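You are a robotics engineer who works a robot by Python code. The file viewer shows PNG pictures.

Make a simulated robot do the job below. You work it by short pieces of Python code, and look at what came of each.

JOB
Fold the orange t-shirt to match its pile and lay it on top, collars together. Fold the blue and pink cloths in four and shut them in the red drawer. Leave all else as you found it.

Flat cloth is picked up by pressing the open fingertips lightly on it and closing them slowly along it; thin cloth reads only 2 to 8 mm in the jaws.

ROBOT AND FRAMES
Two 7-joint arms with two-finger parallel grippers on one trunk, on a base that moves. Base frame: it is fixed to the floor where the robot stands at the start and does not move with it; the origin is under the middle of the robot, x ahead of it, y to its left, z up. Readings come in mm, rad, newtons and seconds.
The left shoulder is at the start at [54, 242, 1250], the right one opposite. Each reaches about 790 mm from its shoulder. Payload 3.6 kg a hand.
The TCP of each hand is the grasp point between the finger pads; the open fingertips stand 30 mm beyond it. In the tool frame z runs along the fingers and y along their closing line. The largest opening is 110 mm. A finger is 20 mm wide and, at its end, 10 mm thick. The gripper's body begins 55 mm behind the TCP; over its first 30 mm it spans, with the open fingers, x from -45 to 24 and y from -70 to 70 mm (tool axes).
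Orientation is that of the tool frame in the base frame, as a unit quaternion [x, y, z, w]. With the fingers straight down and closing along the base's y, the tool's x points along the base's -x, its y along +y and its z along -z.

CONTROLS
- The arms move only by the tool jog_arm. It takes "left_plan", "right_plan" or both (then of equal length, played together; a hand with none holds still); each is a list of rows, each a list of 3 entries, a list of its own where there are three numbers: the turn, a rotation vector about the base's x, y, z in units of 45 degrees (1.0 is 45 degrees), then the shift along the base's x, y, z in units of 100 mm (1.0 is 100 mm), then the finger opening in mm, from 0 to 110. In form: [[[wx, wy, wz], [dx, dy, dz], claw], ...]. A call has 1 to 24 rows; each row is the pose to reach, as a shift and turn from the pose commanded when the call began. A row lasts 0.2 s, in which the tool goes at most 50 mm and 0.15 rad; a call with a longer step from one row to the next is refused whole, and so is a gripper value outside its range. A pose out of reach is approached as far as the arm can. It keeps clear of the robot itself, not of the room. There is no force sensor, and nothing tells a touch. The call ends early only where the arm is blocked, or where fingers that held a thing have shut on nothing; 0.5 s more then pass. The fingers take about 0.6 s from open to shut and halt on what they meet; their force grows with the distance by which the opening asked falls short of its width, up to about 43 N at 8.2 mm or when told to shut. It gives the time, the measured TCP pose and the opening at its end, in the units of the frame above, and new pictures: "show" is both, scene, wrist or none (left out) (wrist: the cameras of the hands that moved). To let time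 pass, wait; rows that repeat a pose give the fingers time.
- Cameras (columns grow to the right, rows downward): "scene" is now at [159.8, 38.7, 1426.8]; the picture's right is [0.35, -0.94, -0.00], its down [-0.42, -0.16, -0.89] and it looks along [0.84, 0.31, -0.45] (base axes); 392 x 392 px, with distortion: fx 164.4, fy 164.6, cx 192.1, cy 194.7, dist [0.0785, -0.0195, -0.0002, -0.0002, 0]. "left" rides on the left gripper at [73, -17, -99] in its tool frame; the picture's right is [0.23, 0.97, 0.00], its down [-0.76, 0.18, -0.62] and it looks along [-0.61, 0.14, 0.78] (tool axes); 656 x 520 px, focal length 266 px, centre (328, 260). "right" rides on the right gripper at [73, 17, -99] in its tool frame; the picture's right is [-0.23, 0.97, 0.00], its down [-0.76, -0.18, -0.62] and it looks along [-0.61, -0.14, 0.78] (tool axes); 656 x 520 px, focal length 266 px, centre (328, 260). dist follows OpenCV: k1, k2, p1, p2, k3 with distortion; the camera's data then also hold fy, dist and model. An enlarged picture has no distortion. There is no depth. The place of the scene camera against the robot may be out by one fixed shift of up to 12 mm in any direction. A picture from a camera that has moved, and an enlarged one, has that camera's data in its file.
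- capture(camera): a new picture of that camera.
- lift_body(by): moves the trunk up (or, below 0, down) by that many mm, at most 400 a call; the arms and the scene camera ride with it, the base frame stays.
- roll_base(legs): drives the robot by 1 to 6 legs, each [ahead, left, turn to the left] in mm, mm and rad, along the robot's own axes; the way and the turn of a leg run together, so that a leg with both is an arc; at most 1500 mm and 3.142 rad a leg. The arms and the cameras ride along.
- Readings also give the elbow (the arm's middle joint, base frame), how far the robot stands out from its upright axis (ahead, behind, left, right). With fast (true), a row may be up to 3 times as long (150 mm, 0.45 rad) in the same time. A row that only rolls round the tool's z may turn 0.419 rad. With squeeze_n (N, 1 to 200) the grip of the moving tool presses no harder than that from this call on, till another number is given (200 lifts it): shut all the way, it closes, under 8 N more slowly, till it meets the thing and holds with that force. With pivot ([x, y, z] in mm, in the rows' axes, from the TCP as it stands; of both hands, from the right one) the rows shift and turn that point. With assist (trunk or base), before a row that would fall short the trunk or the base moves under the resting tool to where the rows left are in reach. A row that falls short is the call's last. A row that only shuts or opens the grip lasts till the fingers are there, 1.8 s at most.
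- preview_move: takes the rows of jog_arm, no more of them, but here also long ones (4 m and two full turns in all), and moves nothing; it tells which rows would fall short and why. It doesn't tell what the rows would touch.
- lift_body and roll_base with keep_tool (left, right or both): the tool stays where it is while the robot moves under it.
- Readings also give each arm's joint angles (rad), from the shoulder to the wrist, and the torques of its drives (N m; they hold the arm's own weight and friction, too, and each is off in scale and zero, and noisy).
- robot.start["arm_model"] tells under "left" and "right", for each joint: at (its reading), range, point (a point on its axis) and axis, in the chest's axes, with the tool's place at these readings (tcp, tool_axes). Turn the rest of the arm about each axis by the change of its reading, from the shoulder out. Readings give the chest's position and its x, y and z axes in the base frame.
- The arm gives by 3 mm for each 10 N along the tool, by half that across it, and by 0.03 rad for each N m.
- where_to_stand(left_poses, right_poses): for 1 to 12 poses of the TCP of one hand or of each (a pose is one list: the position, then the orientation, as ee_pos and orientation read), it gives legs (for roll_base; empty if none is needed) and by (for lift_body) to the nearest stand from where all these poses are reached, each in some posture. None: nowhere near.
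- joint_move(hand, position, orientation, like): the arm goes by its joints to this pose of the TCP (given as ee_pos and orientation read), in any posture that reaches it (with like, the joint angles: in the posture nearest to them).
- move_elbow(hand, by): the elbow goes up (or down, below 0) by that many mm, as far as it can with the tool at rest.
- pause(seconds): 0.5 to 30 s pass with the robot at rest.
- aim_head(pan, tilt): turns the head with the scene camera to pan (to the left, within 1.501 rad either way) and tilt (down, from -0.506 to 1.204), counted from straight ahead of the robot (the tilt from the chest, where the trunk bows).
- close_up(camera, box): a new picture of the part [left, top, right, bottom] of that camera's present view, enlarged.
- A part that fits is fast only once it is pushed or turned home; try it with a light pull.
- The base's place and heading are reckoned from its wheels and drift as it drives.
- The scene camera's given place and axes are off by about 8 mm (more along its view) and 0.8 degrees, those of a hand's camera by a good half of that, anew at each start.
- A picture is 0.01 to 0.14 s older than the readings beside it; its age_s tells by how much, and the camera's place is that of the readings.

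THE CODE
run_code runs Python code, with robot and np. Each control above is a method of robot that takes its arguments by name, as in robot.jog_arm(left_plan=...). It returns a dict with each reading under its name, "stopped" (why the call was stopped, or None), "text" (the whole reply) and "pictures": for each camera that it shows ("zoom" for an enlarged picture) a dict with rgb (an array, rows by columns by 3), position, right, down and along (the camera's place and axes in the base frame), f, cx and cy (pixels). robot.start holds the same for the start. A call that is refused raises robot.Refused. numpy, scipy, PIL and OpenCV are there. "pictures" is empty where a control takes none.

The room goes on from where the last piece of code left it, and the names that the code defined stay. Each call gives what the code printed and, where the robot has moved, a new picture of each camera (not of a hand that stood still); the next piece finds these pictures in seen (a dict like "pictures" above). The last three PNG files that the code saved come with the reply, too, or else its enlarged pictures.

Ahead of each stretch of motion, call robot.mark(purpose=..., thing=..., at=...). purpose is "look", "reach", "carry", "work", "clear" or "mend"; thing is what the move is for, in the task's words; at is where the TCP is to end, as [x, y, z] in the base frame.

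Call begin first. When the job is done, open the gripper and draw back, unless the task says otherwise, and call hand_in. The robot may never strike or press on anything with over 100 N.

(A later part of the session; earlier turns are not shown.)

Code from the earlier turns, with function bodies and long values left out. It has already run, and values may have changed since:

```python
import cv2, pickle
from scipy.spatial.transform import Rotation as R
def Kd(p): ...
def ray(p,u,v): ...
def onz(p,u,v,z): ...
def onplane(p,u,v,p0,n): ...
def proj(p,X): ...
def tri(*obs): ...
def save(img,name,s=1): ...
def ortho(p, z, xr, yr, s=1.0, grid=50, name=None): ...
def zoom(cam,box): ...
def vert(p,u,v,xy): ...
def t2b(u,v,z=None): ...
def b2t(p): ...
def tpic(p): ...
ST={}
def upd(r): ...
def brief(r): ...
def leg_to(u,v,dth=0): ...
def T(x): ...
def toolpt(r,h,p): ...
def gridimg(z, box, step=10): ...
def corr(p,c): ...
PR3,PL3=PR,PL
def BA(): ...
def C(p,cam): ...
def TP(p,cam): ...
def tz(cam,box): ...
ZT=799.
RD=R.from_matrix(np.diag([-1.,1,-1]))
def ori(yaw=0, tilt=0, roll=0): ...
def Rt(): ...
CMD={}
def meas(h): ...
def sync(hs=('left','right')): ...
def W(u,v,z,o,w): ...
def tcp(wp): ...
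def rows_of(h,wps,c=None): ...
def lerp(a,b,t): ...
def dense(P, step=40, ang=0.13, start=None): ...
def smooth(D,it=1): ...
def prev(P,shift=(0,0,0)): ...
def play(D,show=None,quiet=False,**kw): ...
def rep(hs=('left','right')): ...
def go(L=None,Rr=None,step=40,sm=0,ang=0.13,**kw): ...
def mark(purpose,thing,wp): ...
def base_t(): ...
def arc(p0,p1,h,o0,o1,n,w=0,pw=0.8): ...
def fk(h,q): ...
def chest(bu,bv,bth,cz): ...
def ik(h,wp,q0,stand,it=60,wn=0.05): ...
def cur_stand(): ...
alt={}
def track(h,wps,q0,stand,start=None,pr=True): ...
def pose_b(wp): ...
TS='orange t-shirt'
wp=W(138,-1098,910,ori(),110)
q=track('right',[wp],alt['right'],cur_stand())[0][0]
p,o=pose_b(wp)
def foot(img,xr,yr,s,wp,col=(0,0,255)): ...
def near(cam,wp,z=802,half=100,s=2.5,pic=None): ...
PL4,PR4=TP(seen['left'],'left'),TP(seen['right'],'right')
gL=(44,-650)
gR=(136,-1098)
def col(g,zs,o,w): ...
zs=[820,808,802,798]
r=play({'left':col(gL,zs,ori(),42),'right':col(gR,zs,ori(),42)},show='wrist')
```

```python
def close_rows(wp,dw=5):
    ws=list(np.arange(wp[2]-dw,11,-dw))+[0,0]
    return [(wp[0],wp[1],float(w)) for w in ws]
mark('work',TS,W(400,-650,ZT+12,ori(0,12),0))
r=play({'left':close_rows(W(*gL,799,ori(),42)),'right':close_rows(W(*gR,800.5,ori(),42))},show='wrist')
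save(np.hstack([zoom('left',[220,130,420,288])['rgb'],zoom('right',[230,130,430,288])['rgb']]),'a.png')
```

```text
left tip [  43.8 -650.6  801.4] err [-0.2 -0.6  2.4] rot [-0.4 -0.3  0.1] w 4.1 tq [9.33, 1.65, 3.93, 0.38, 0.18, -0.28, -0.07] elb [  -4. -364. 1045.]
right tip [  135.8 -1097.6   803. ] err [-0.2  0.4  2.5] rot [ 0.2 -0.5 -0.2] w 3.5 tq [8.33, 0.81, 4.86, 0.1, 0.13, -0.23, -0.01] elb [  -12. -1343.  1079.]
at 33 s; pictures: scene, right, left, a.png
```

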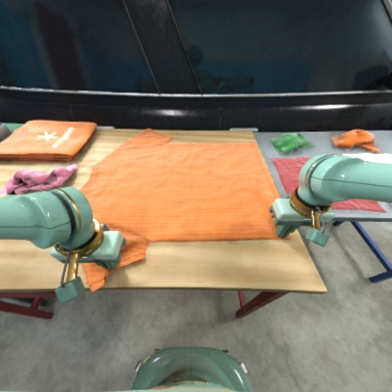

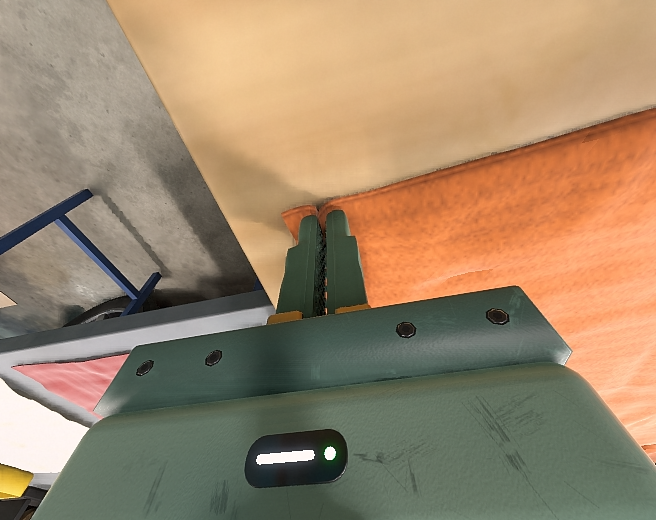

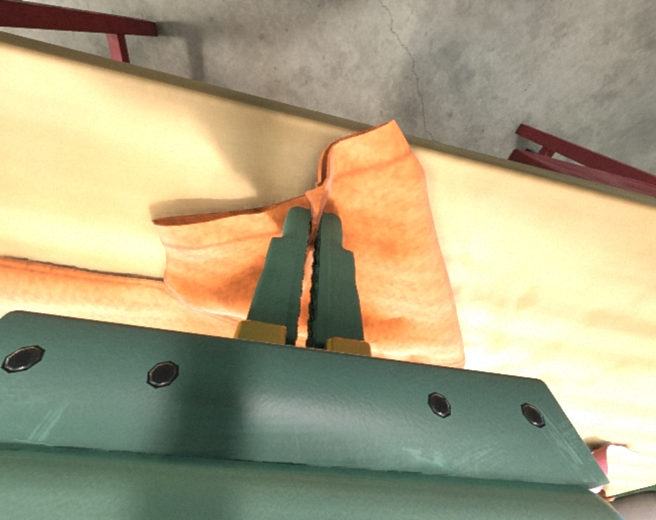

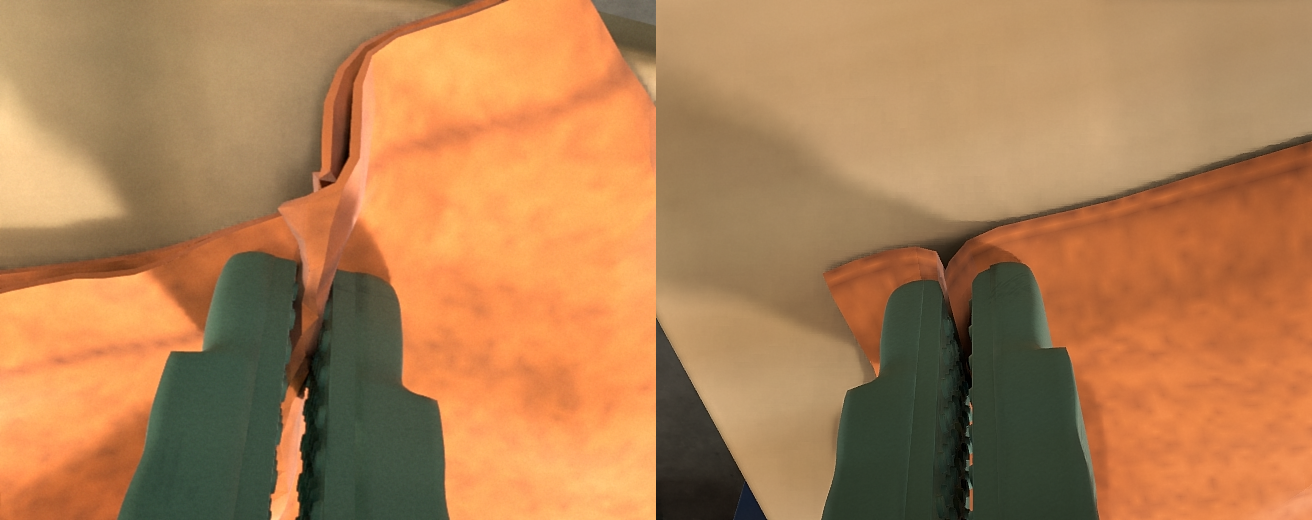

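```python
def top(xr,yr,z=802,s=1.0,name=None,grid=50):
    p=TP(robot.capture(camera='scene')['pictures']['scene'],'scene')
    uv=proj(p,[[x,y,z] for x in xr for y in yr])
    l,t=np.clip(uv.min(0)-3,0,391);r_,b=np.clip(uv.max(0)+3,1,392)
    # mosaic of enlarged tiles for sharpness
    n=int(np.ceil(max(r_-l,b-t)/130));sz=int(np.ceil(max(r_-l,b-t)/n))+24
    out=None
    for x in np.arange(l,r_,sz-24):
        for y in np.arange(t,b,sz-24):
            x0=int(np.clip(x-12,0,392-sz));y0=int(np.clip(y-12,0,392-sz))
            Z=tz('scene',[x0,y0,x0+sz,y0+sz])
            im=ortho(Z,z,xr,yr,s=s,grid=0)
            m=ortho(dict(Z,rgb=np.pad(np.full((Z['rgb'].shape[0]-8,Z['rgb'].shape[1]-8,3),255,np.uint8),((4,4),(4,4),(0,0)))),z,xr,yr,s=s,grid=0)[...,0]>250
            if out is None: out=ortho(p,z,xr,yr,s=s,grid=0)
            out[m]=im[m]
    global RAW;RAW=out.copy()
    img=out.copy();ov=img.copy()
    for gx in range(int(np.ceil(xr[0]/grid))*grid,int(xr[1]),grid):
        k=int((xr[1]-gx)*s); cv2.line(ov,(0,k),(img.shape[1],k),(255,255,255),1)
    for gy in range(int(np.ceil(yr[0]/grid))*grid,int(yr[1]),grid):
        k=int((yr[1]-gy)*s); cv2.line(ov,(k,0),(k,img.shape[0]),(255,255,255),1)
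    img=cv2.addWeighted(img,0.75,ov,0.25,0)
    for gx in range(int(np.ceil(xr[0]/grid))*grid,int(xr[1]),grid):
        cv2.putText(img,str(gx),(0,int((xr[1]-gx)*s)-2),0,0.38,(0,255,255),1)
    for gy in range(int(np.ceil(yr[0]/grid))*grid,int(yr[1]),grid):
        cv2.putText(img,str(gy),(int((yr[1]-gy)*s)+1,10),0,0.38,(0,255,255),1)
    if name:save(img,name)
    return img
top((-50,800),(-1200,-350),s=1.1,name='a.png')
P={'left':arc([44,-650,803],[392,-650,ZT+22],135,ori(),ori(0,12),20),
   'right':arc([136,-1098,803],[302,-1098,ZT+18],62,ori(),ori(0,-25),20)}
prev(P)
for a,b in zip(P['left'],P['right']):print(a[0].round(),b[0].round(),round(np.hypot(a[0][0]-233,a[0][2]-802)),round(np.hypot(b[0][0]-233,b[0][2]-802)))
```

```text
every row is in reach
[  54. -650.  834.] [  141. -1098.   817.] 182 94
[  66. -650.  857.] [  146. -1098.   828.] 176 91
[  80. -650.  877.] [  153. -1098.   837.] 171 88
[  95. -650.  894.] [  161. -1098.   846.] 165 85
[ 113. -650.  909.] [  169. -1098.   853.] 161 82
[ 132. -650.  922.] [  178. -1098.   859.] 156 79
[ 152. -650.  932.] [  188. -1098.   864.] 153 77
[ 174. -650.  939.] [  198. -1098.   868.] 150 75
[ 196. -650.  945.] [  208. -1098.   870.] 147 73
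[ 218. -650.  947.] [  219. -1098.   872.] 146 71
[ 240. -650.  947.] [  230. -1098.   872.] 145 70
[ 262. -650.  944.] [  240. -1098.   871.] 145 70
[ 284. -650.  938.] [  250. -1098.   869.] 146 69
[ 304. -650.  930.] [  260. -1098.   866.] 147 69
[ 323. -650.  920.] [  269. -1098.   861.] 148 69
[ 341. -650.  907.] [  277. -1098.   855.] 150 70
[ 356. -650.  891.] [  285. -1098.   849.] 152 70
[ 370. -650.  873.] [  292. -1098.   840.] 154 70
[ 382. -650.  851.] [  297. -1098.   831.] 157 70
[ 392. -650.  821.] [  302. -1098.   817.] 160 71
at 33 s; pictures: scene, a.png
```

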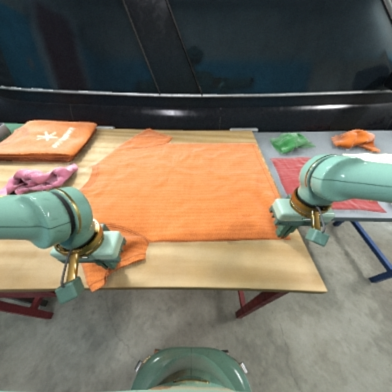

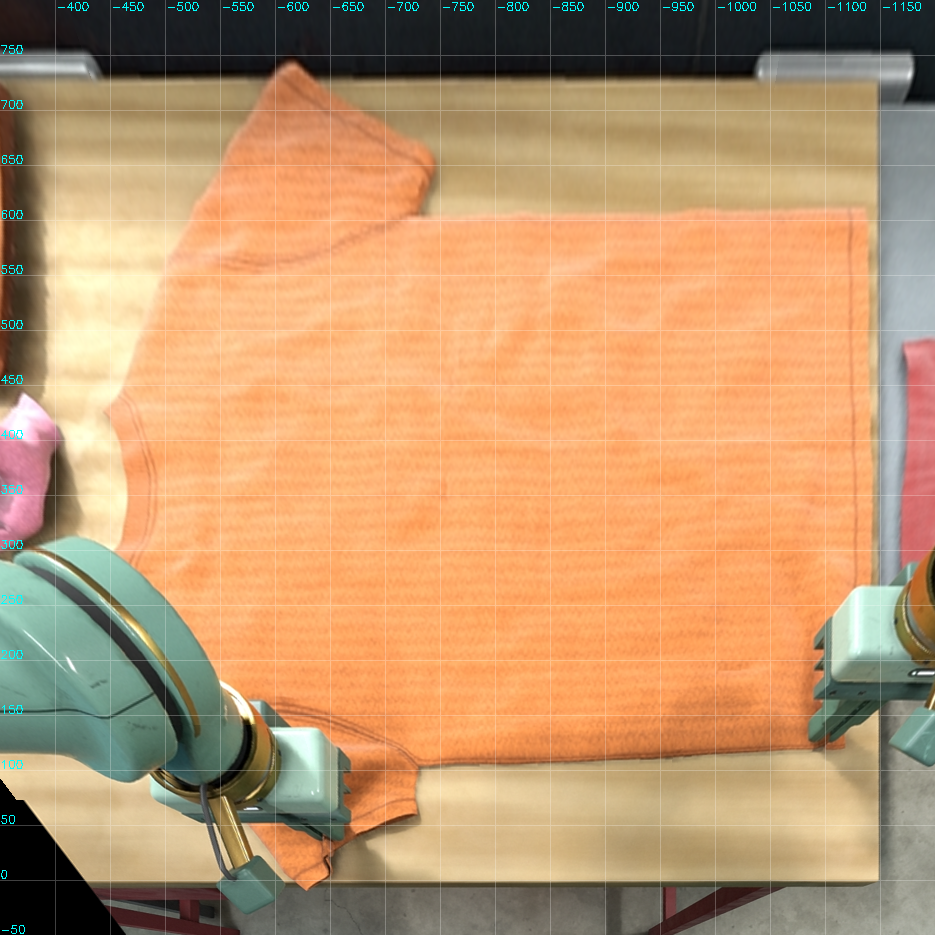

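```python
P={'left':arc([44,-650,803],[380,-648,ZT+24],132,ori(),ori(0,10),20),
   'right':arc([136,-1098,803],[302,-1098,ZT+18],62,ori(),ori(0,-25),20)}
r=play(P,show='both')
top((-50,800),(-1200,-350),s=1.1,name='a.png');
```

```text
left tip [ 379.5 -648.9  822.9] err [-0.5 -0.9 -0.1] rot [-0.1  0.3 -0.2] w 4.1 tq [20.82, 1.06, 5.87, 0.04, -0.4, -0.17, 0.07] elb [  93. -500. 1040.]
right tip [  301.6 -1098.5   817.4] err [-0.4 -0.5  0.4] rot [-0.2 -0.1 -0.1] w 3.5 tq [18.69, 0.57, 3.52, -1.01, -0.05, -0.24, -0.03] elb [  111. -1138.  1064.]
at 39 s; pictures: scene, right, left, a.png
```

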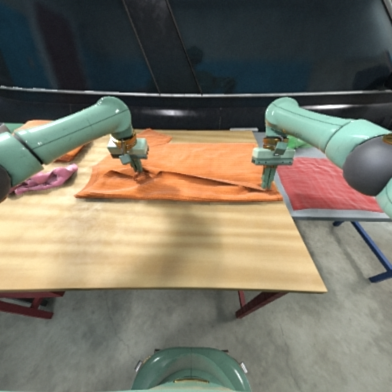

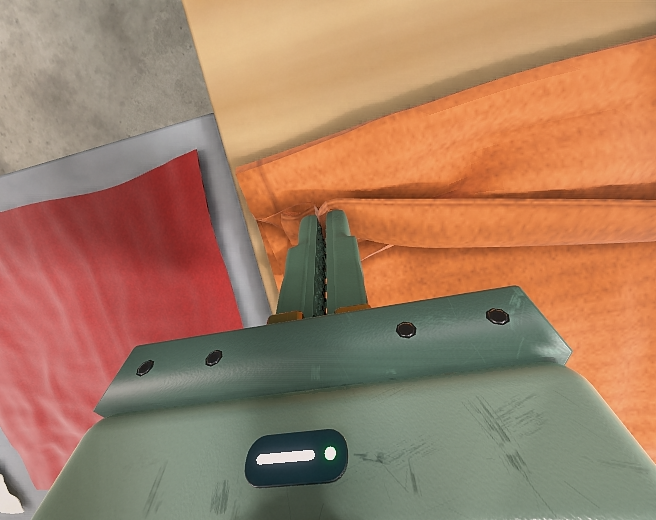

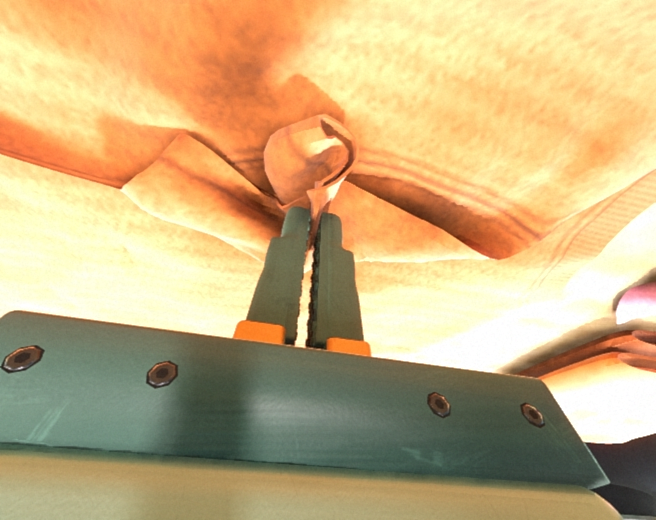

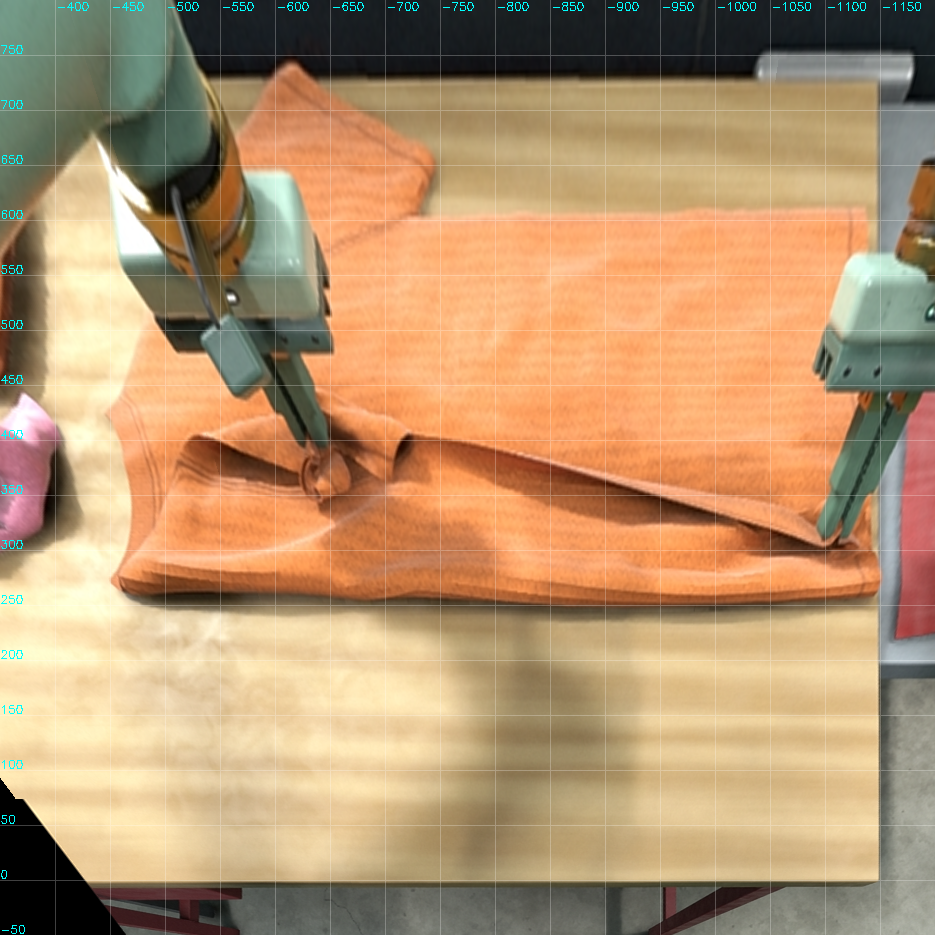

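```python
L=[W(345,-652,900,ori(0,5),0),W(260,-656,975,ori(0,-8),0),W(160,-660,965,ori(0,-18),0),W(90,-660,915,ori(0,-25),0),W(46,-660,880,ori(0,-28),0),W(-55,-655,880,ori(0,-30),0)]
Rr=[W(288,-1094,855,ori(0,-25),0),W(240,-1088,890,ori(0,-25),0),W(190,-1083,885,ori(0,-25),0),W(158,-1081,862,ori(0,-25),0),W(138,-1081,847,ori(0,-25),0),W(37,-1076,847,ori(0,-25),0)]
D=smooth(dense({'left':L,'right':Rr},step=27));print(len(D['left']))
t=prev({h:D[h][-24:] for h in D})
```

```text
24
every row is in reach
at 43 s; pictures: scene
```

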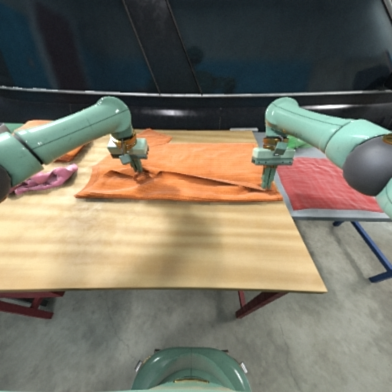

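```python
mark('work',TS,L[-1])
r=play(D,show='both')
top((-100,750),(-1200,-350),s=1.1,name='a.png');
```

```text
left tip [ -54.9 -655.5  880.2] err [ 0.1 -0.5  0.2] rot [ 0.  -0.1  0. ] w 3.9 tq [11.98, -0.25, 5.32, -0.92, 0.53, 0.2, -0.09] elb [  10. -370. 1091.]
right tip [   36.  -1076.6   847.3] err [-1.  -0.6  0.3] rot [ 0.   0.2 -0.1] w 3.5 tq [11.28, -0.47, 6.92, 0.6, 0.56, 0.01, -0.01] elb [    3. -1333.  1095.]
at 49 s; pictures: scene, right, left, a.png
```

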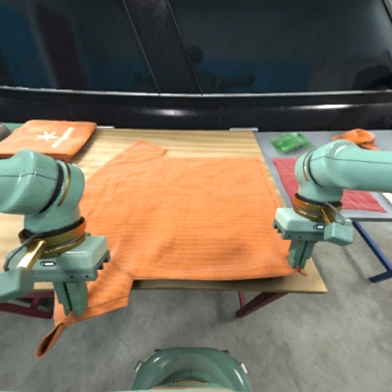

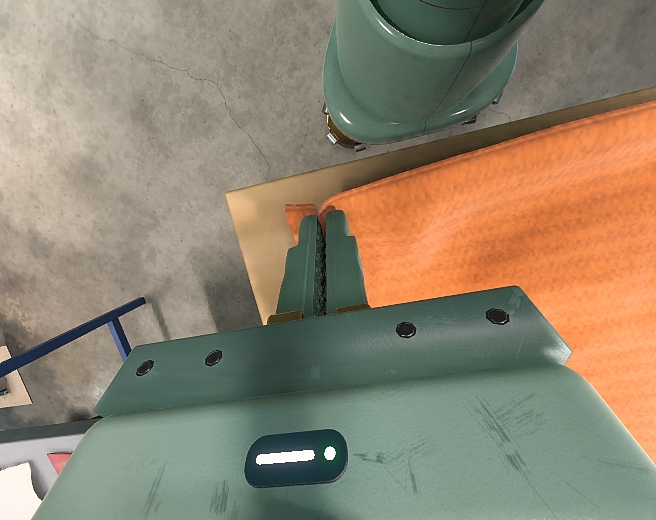

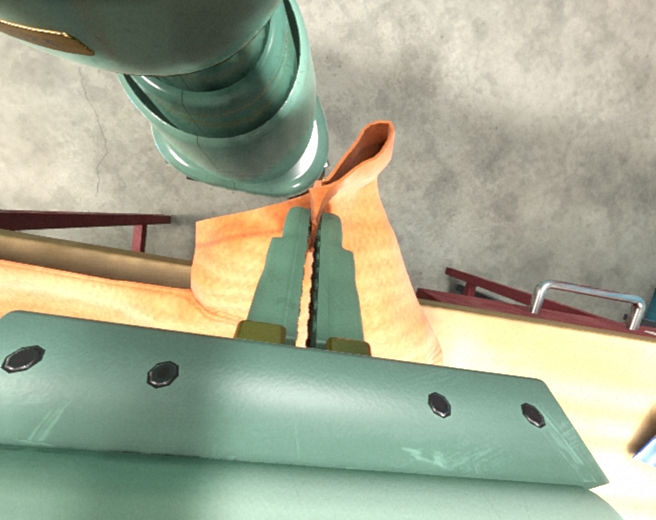

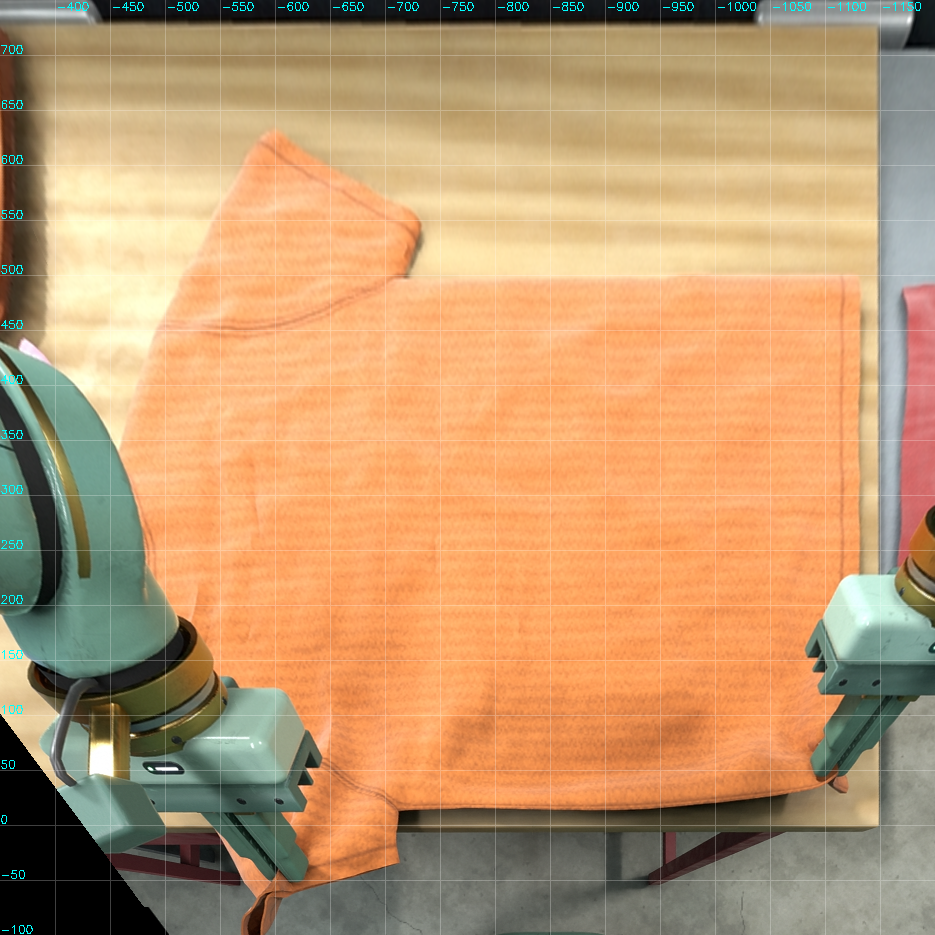

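```python
PLb,PRb=TP(seen['left'],'left'),TP(seen['right'],'right');standb=cur_stand()
def roll(u,v,dth=0,**kw):
    r=upd(robot.roll_base(legs=[leg_to(u,v,dth)],**kw));sync()
    print('base',base_t(),r.get('stopped'));return r
mark('work',TS,W(-145,-655,880,ori(0,-30),0))
r=roll(-392,-851);rep()
top((-100,600),(-1200,-350),s=1.1,name='a.png')
# the column's outline from the right hand camera
for (u,v) in ((336,10),(340,40),(540,8),(520,40)):
    print((u,v),[ (onz(PRb,u,v,z)[:2]-standb[:2]).round() for z in (400,550,700)])
for (u,v) in ((452,45),(430,105),(420,143)):
    print((u,v),[ (onz(PRb,u,v,z)[:2]-standb[:2]).round() for z in (250,400,550,700)])
for (u,v) in ((200,76),(230,133),(235,192),(125,70),(280,0),(305,40)):
    print('L',(u,v),[ (onz(PLb,u,v,z)[:2]-standb[:2]).round() for z in (250,400,550,700,800,900)])
```

```text
base (array([-391.7, -848. ]), -0.008) None
left tip [-146.2 -656.2  880.9] err [0. 0. 0.] rot [0. 0. 0.] w 3.9 tq [11.6, -0.44, 5.46, -0.7, 0.31, 0.26, -0.14] elb [ -81. -372. 1091.]
right tip [  -55.3 -1077.7   847.1] err [0. 0. 0.] rot [0. 0. 0.] w 3.5 tq [10.37, -0.08, 6.63, 0.43, 0.34, 0.11, -0.03] elb [  -89. -1333.  1095.]
(336, 10) [array([ -19., -175.]), array([  66., -183.]), array([ 152., -191.])]
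(340, 40) [array([  30., -177.]), array([ 104., -185.]), array([ 177., -192.])]
(540, 8) [array([ 74., 178.]), array([137.,  82.]), array([199., -14.])]
(520, 40) [array([115., 142.]), array([167.,  55.]), array([220., -32.])]
(452, 45) [array([34., 82.]), array([92., 25.]), array([150., -33.]), array([208., -91.])]
(430, 105) [array([149.,  18.]), array([184., -27.]), array([219., -72.]), array([ 254., -117.])]
(420, 143) [array([231., -18.]), array([249., -55.]), array([268., -93.]), array([ 287., -131.])]
L (200, 76) [array([ -53., -114.]), array([  5., -55.]), array([63.,  4.]), array([121.,  64.]), array([160., 103.]), array([199., 142.])]
L (230, 133) [array([ 64., -24.]), array([99., 18.]), array([134.,  59.]), array([170., 101.]), array([193., 128.]), array([216., 156.])]
L (235, 192) [array([211.,  10.]), array([217.,  45.]), array([223.,  80.]), array([230., 115.]), array([234., 138.]), array([238., 161.])]
L (125, 70) [array([ -23., -286.]), array([  29., -193.]), array([  82., -100.]), array([134.,  -7.]), array([169.,  55.]), array([203., 117.])]
L (280, 0) [array([-273.,   50.]), array([-171.,   77.]), array([-70., 104.]), array([ 31., 131.]), array([ 98., 149.]), array([166., 167.])]
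L (305, 40) [array([-201.,  126.]), array([-114.,  138.]), array([-27., 150.]), array([ 60., 162.]), array([118., 170.]), array([176., 179.])]
at 50 s; pictures: scene, right, left, a.png
```

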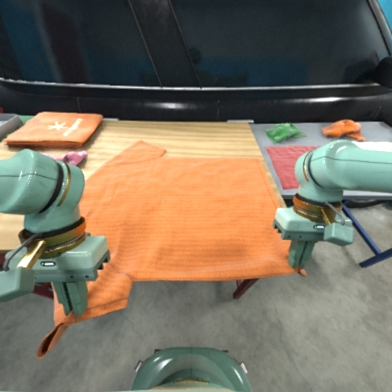

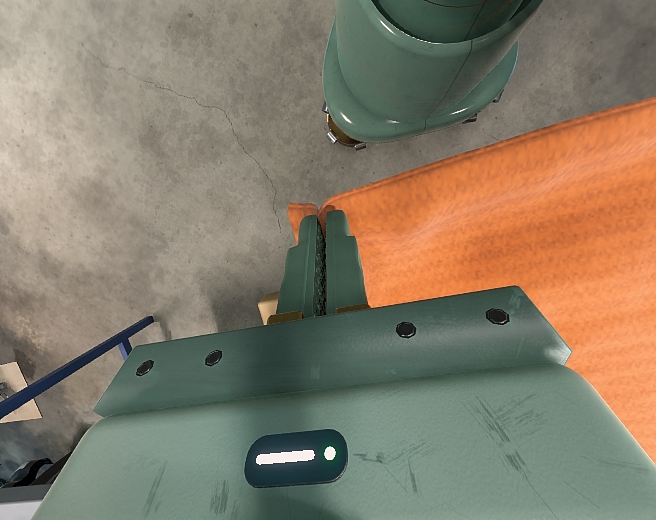

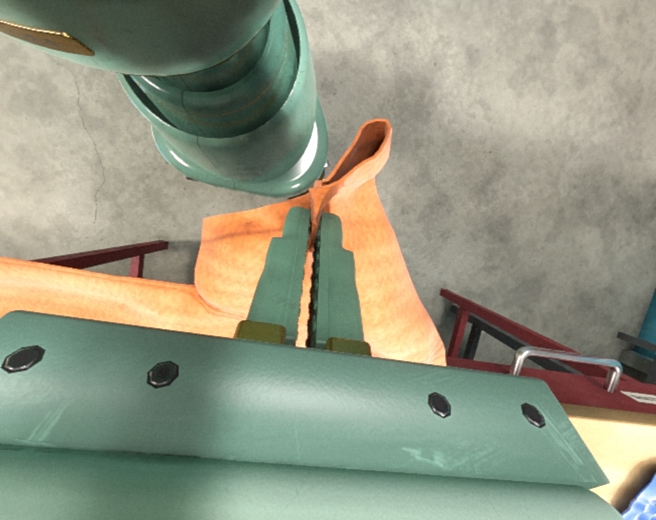

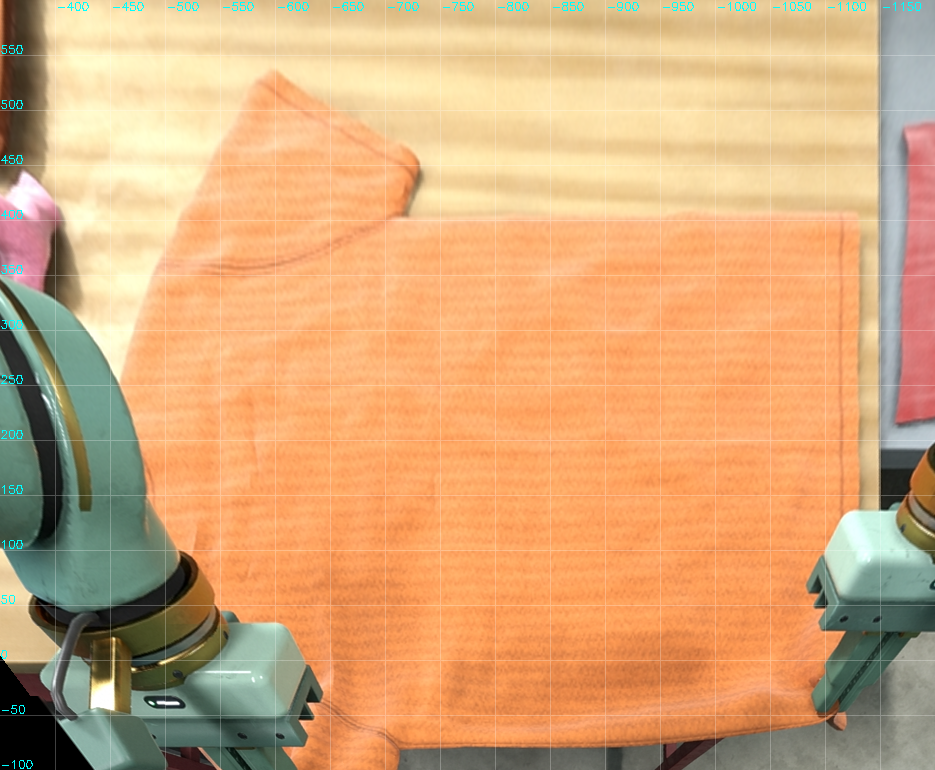

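```python
L=[W(-100,-656,925,ori(0,-31),0),W(-40,-654,955,ori(0,-33),0),W(20,-652,958,ori(0,-35),0),W(75,-650,925,ori(0,-36),0),W(108,-648,875,ori(0,-37),0),W(122,-648,830,ori(0,-38),0)]
Rr=[W(-32,-1077,866,ori(0,-28),0),W(-5,-1077,877,ori(0,-31),0),W(20,-1077,877,ori(0,-34),0),W(42,-1077,864,ori(0,-36),0),W(54,-1077,845,ori(0,-37),0),W(60,-1077,826,ori(0,-38),0)]
D=smooth(dense({'left':L,'right':Rr},step=24));print(len(D['left']))
t=prev(D)
if 'short' not in t:
    mark('work',TS,L[-1]);r=play(D,show='both')
    top((-100,600),(-1200,-350),s=1.1,name='a.png');
```

```text
17
left hand would fall short: row 4, 5, 6, 7, 8, 9, 10, 11, 12, 13, 14, 15, 16, 17 (row 4: joint 5 at its end (1 is at the shoulder); short by 4.0 mm and 0.0 rad; another posture of the arm reaches the last pose; with assist the robot looks for a place from which the rows are in reach)
at 50 s; pictures: scene
```

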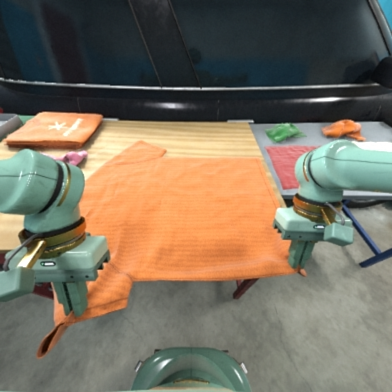

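```python
print(ST['left_joint angles'],ST['right_joint angles'])
for tm,te in((-15,-36),(-10,-32),(-10,-28),(-5,-25)):
    L=[W(-100,-656,925,ori(0,-24),0),W(-40,-654,955,ori(0,tm),0),W(20,-652,958,ori(0,tm),0),W(75,-650,925,ori(0,tm-3),0),W(108,-648,875,ori(0,(tm+te)/2-3),0),W(122,-648,830,ori(0,te),0)]
    D=smooth(dense({'left':L,'right':Rr},step=24));print(tm,te,len(D['left']),end=' ')
    t=prev(D)
```

```text
[1.792, 0.953, -1.662, 2.463, 2.608, -1.88, 2.094] [1.831, 0.97, -1.775, 2.182, 2.498, -1.913, 1.801]
-15 -36 18 every row is in reach
-10 -32 18 every row is in reach
-10 -28 18 every row is in reach
-5 -25 18 every row is in reach
at 50 s; pictures: scene
```

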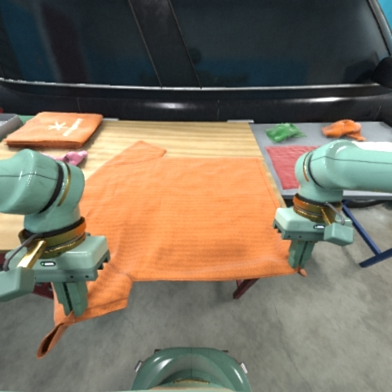

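```python
tm,te=-15,-36
L=[W(-100,-656,925,ori(0,-24),0),W(-40,-654,955,ori(0,tm),0),W(20,-652,958,ori(0,tm),0),W(75,-650,925,ori(0,tm-3),0),W(108,-648,875,ori(0,(tm+te)/2-3),0),W(122,-648,830,ori(0,te),0)]
D=smooth(dense({'left':L,'right':Rr},step=24))
mark('work',TS,L[-1]);r=play(D,show='both')
top((-100,600),(-1200,-350),s=1.1,name='a.png');
```

```text
left tip [ 123.4 -647.5  829.2] err [ 1.4  0.5 -0.8] rot [-0.2 -0.2  0.1] w 3.9 tq [19.67, 0.38, 6.35, -0.7, 0.1, 0.09, -0.07] elb [   7. -502. 1060.]
right tip [   60.7 -1076.8   825.8] err [ 0.7  0.2 -0.2] rot [-0.2 -0.  -0.2] w 3.5 tq [15.18, -0.32, 7.33, -0.48, 0.27, 0.02, -0.03] elb [  -20. -1252.  1082.]
at 55 s; pictures: scene, right, left, a.png
```

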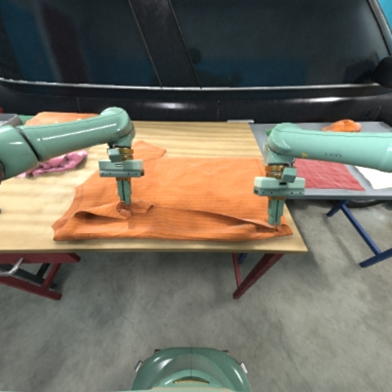

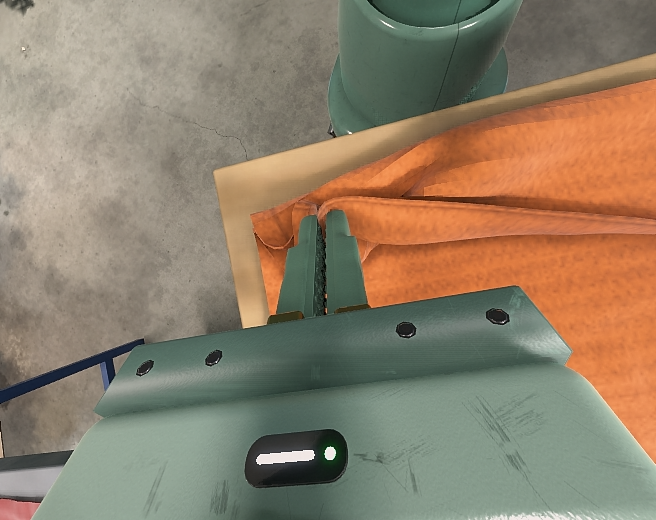

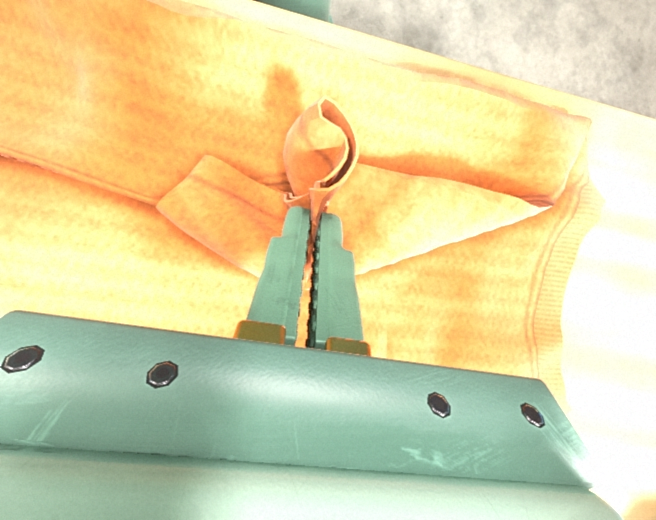

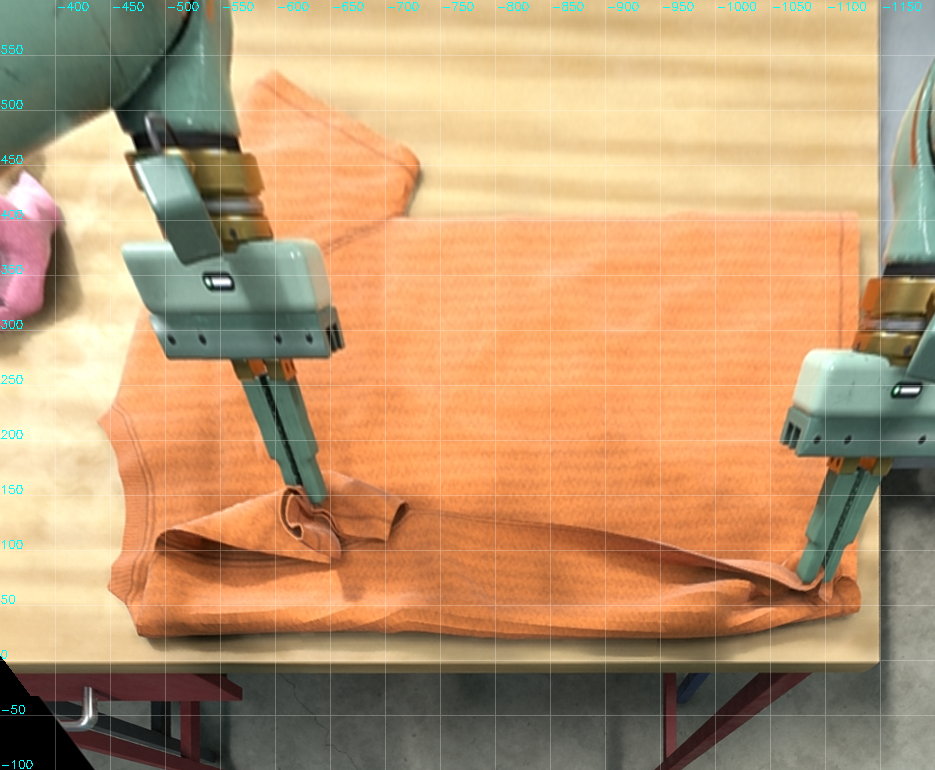

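```python
oL=ori(0,-34);oR=ori(0,-38)
L=[W(120,-650,850,oL,0),W(116,-650,870,oL,0),W(116,-650,885,oL,0),W(118,-650,885,oL,0),W(124,-650,886,oL,36),W(140,-650,900,ori(0,-28),36),W(165,-650,920,ori(0,-21),36),W(195,-650,935,ori(0,-14),36)]
Rr=[W(57,-1080,827,oR,0),W(54,-1083,828,oR,0),W(52,-1085,830,oR,0),W(52,-1085,830,oR,0),W(56,-1085,831,oR,36),W(72,-1085,850,ori(0,-32),36),W(100,-1085,878,ori(0,-25),36),W(135,-1085,905,ori(0,-18),36)]
D={'left':L,'right':Rr};t=prev(D)
if 'short' not in t:
    mark('clear',TS,L[-1]);r=play(D,show='both')
    top((-100,600),(-1200,-350),s=1.1,name='a.png');
```

```text
left hand would fall short: row 2, 3, 4, 5, 6 (row 2: joint 5 at its end (1 is at the shoulder); short by 21.0 mm and 0.0 rad; another posture of the arm reaches the last pose; with assist the robot looks for a place from which the rows are in reach)
at 55 s; pictures: scene
```

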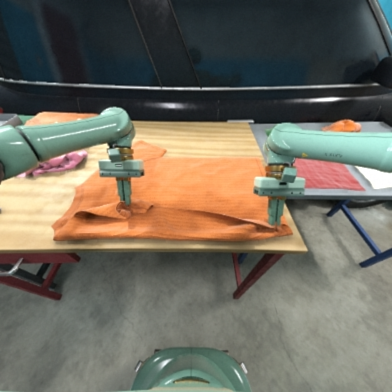

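```python
print(ST['left_joint angles'])
for te in (-32,-30,-28,-26,-24):
    oL=ori(0,te)
    L=[W(120,-650,850,ori(0,-36+(te+36)*.4),0),W(116,-650,870,ori(0,-36+(te+36)*.8),0),W(116,-650,882,oL,0),W(118,-650,882,oL,0),W(124,-650,883,oL,36),W(140,-650,898,ori(0,te+6),36),W(165,-650,918,ori(0,te+12),36),W(195,-650,935,ori(0,te+18),36)]
    D={'left':L,'right':Rr};t=prev(D)
    if 'short' not in t:
        print(te);mark('clear',TS,L[-1]);r=play(D,show='both')
        top((-100,600),(-1200,-350),s=1.1,name='a.png');break
```

```text
[1.693, 0.442, -1.667, 1.066, 2.859, -2.429, 1.597]
left hand would fall short: row 1, 2, 3, 4, 5 (row 1: joint 5 at its end (1 is at the shoulder); short by 12.0 mm and 0.017 rad; another posture of the arm reaches the last pose; with assist the robot looks for a place from which the rows are in reach)
every row is in reach
-30
left tip [ 194.8 -650.3  934.3] err [-0.2 -0.3 -0.7] rot [ 0.1  0.2 -0.1] w 36.1 tq [20.22, -0.27, 6.72, -1.89, -0.06, 0.1, 0.02] elb [ 1.000e+00 -4.890e+02  1.136e+03]
right tip [  135.4 -1084.4   904.9] err [ 0.4  0.6 -0.1] rot [-0.   0.1  0. ] w 36.3 tq [15.73, -0.76, 7.36, -0.8, 0.25, 0.04, 0.0] elb [  -26. -1259.  1130.]
at 58 s; pictures: scene, right, left, a.png
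```

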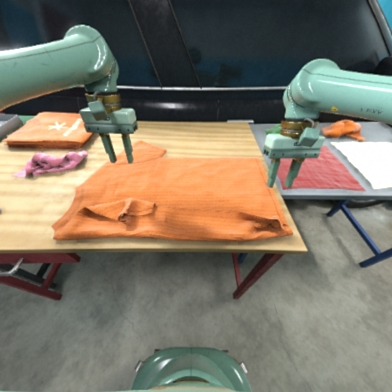

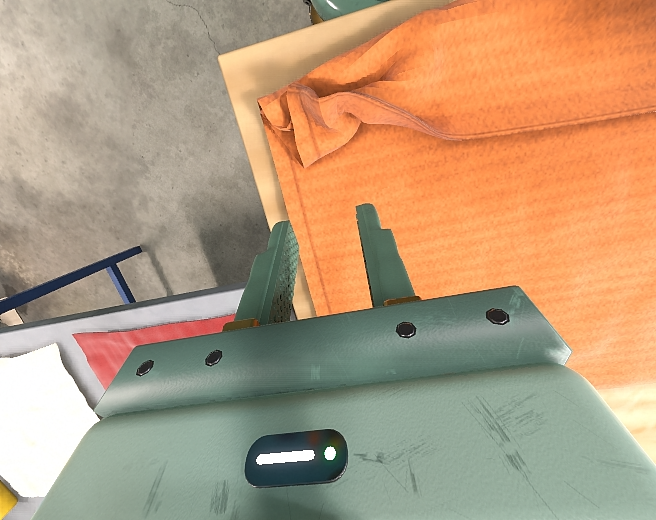

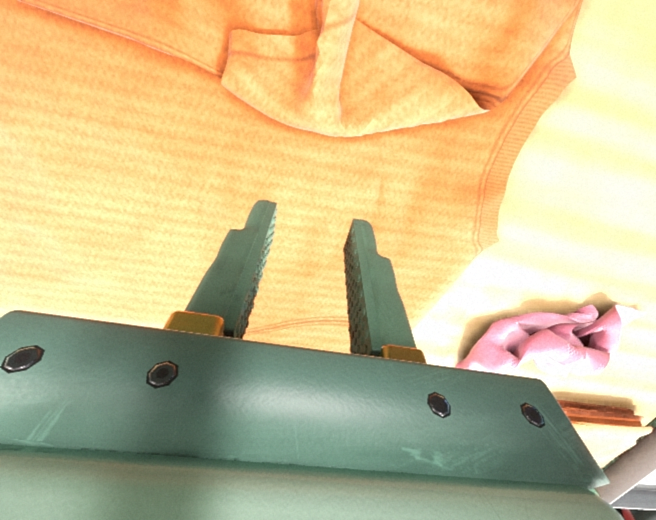

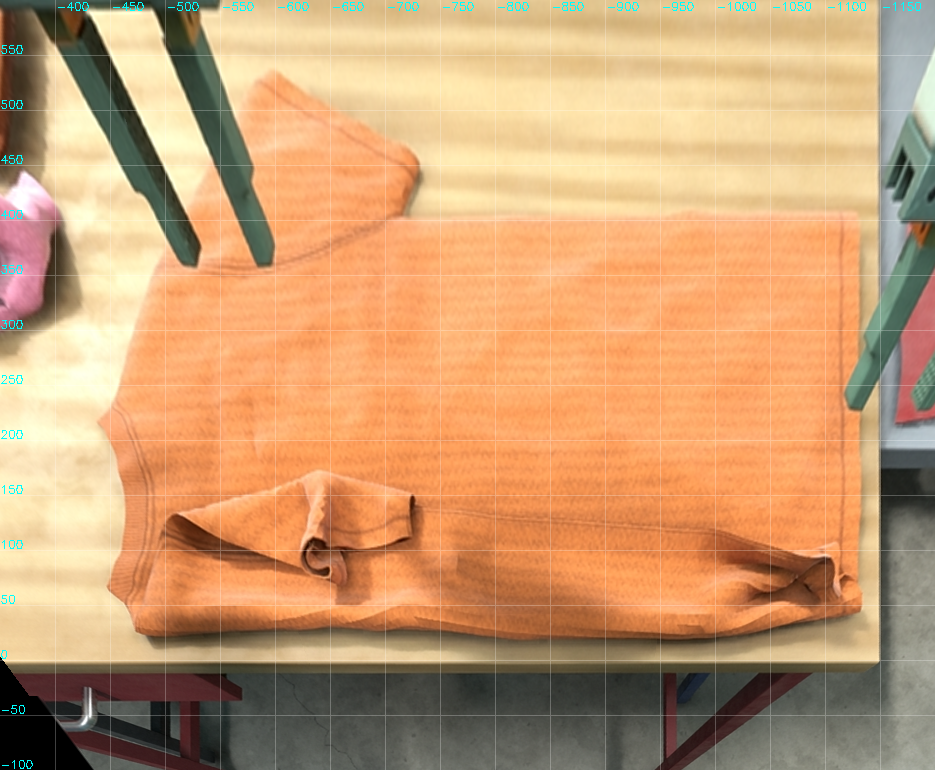

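```python
ZA=tz('scene',[70,170,170,270]);ZB=tz('scene',[225,190,305,270])
save(np.hstack([ZA['rgb'],ZB['rgb']]),'a.png',1.7)
ZC=tz('left',[200,0,500,238]);ZD=tz('right',[235,20,465,202])
save(ZC['rgb'],'b.png',1.4);save(ZD['rgb'],'c.png',1.4)
```

```text
at 58 s; pictures: a.png, b.png, c.png
```

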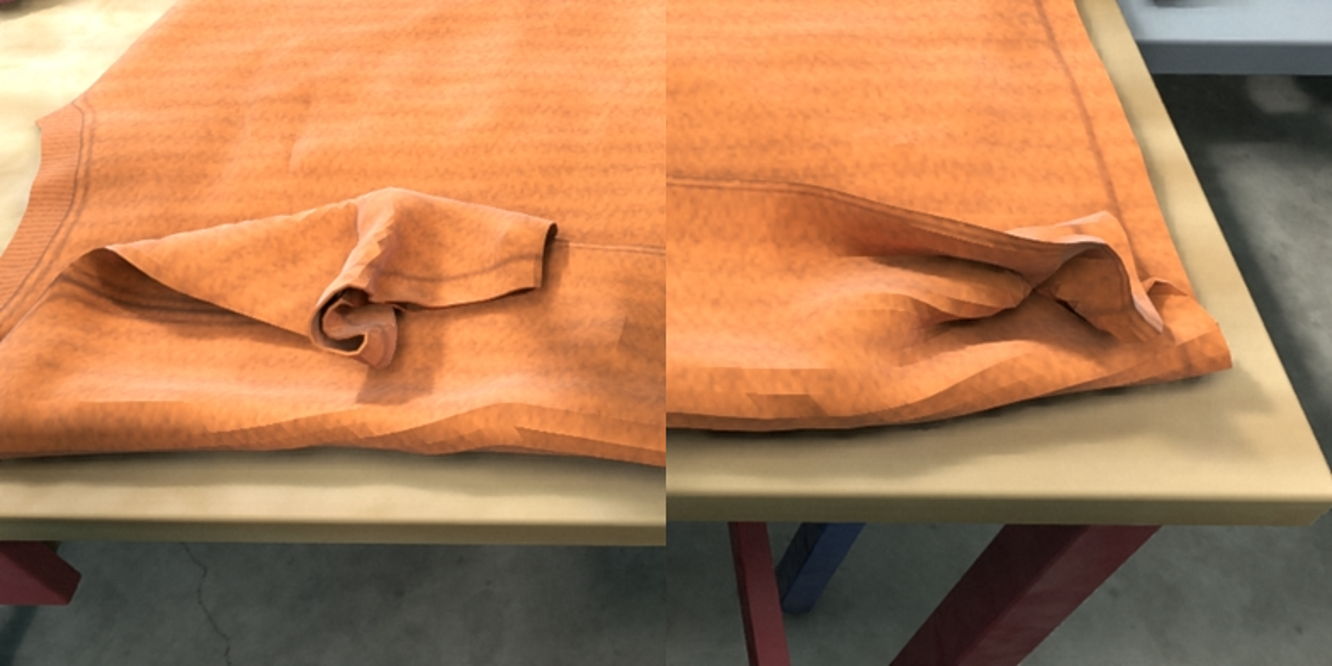

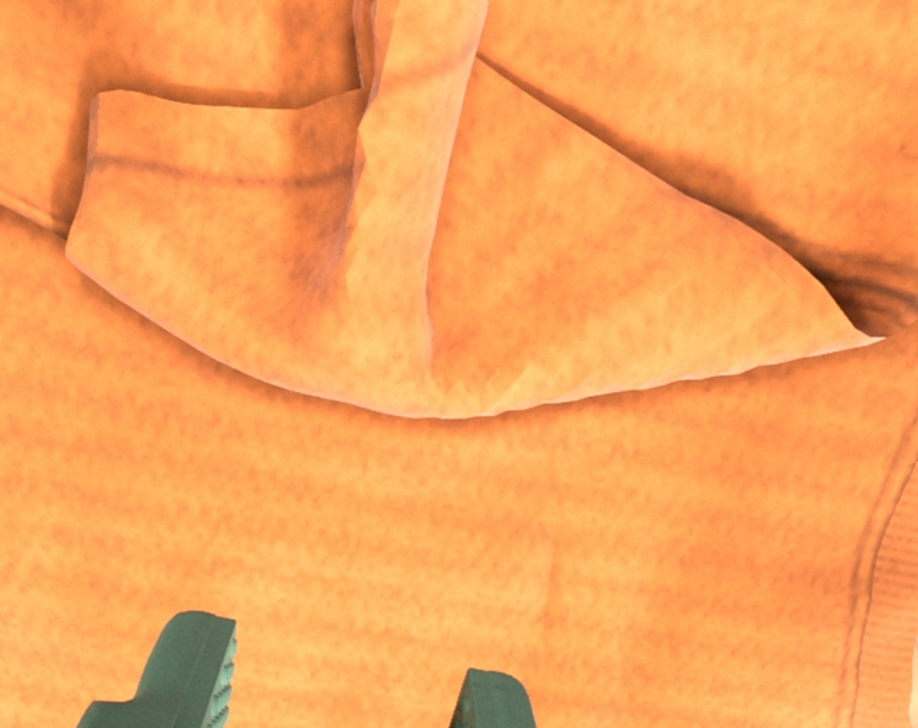

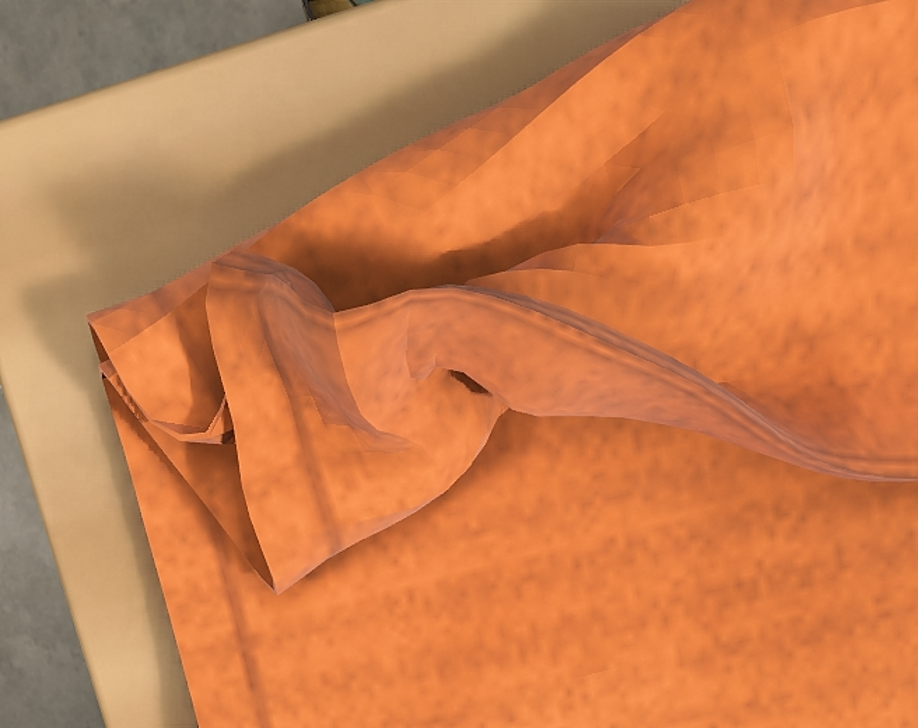

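```python
def o2(yaw=0,tilt=0,roll=0):
    # yaw about the vertical first, then lean: tilt>0 fingers point ahead (+u), roll>0 fingers point left (+v)
    return R.from_euler('x',roll,degrees=True)*R.from_euler('y',-tilt,degrees=True)*R.from_euler('z',yaw,degrees=True)*RD
print(tri((ZB,(1163-666)/1.7,333/1.7),(ZD,215/1.4,262/1.4)),tri((ZB,(1108-666)/1.7,211/1.7),(ZD,277/1.4,592/1.4)),tri((ZB,(1230-666)/1.7,366/1.7),(ZD,88/1.4,316/1.4)))
print(tri((ZA,541/1.7,287/1.7),(ZC,98/1.4,94/1.4)),tri((ZA,107/1.7,249/1.7),(ZC,884/1.4,339/1.4)),tri((ZA,392/1.7,187/1.7),(ZC,440/1.4,417/1.4)))
print(onz(ZA,375/1.7,368/1.7,812),onz(ZA,312/1.7,325/1.7,825))
oL=o2(-90);oR=o2(90)
L=[W(60,-634,880,o2(-80,0),14),W(44,-634,845,oL,14)]
Rr=[W(45,-1080,880,o2(80,0),14),W(28,-1080,845,oR,14)]
D=smooth(dense({'left':L,'right':Rr},step=30));print(len(D['left']));t=prev(D)
if 'short' not in t:
    mark('mend',TS,L[-1]);r=play(D,show='wrist')
```

```text
(array([   41.80979981, -1097.67048903,   827.59247593]), [0.4, 0.4]) (array([   99.92070173, -1103.65003798,   812.94518941]), [0.4, 0.4]) (array([   40.177444  , -1127.90505541,   808.94551997]), [1.1, 1.1])
(array([ 103.00420406, -728.03639459,  814.01244026]), [0.6, 0.6]) (array([ 110.74727258, -531.28573264,  830.81207195]), [3.5, 3.5]) (array([ 155.37581266, -640.06744361,  818.69431726]), [8.3, 8.3])
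[  61.54084583 -663.4284252   812.        ] [  74.67524366 -636.50905994  825.        ]
13
every row is in reach
left tip [  43.5 -634.   844.6] err [-0.5  0.  -0.4] rot [-0.  -0.2 -0. ] w 14.0 tq [14.31, 1.27, 6.63, -0.37, 0.0, -0.07, -0.05] elb [ -85. -377. 1028.]
right tip [   27.1 -1080.3   845.2] err [-0.9 -0.3  0.2] rot [-0.1 -0.2 -0. ] w 12.9 tq [11.76, 1.34, 6.86, 0.33, 0.12, 0.05, 0.06] elb [ -104. -1337.  1037.]
at 61 s; pictures: scene, right, left
```

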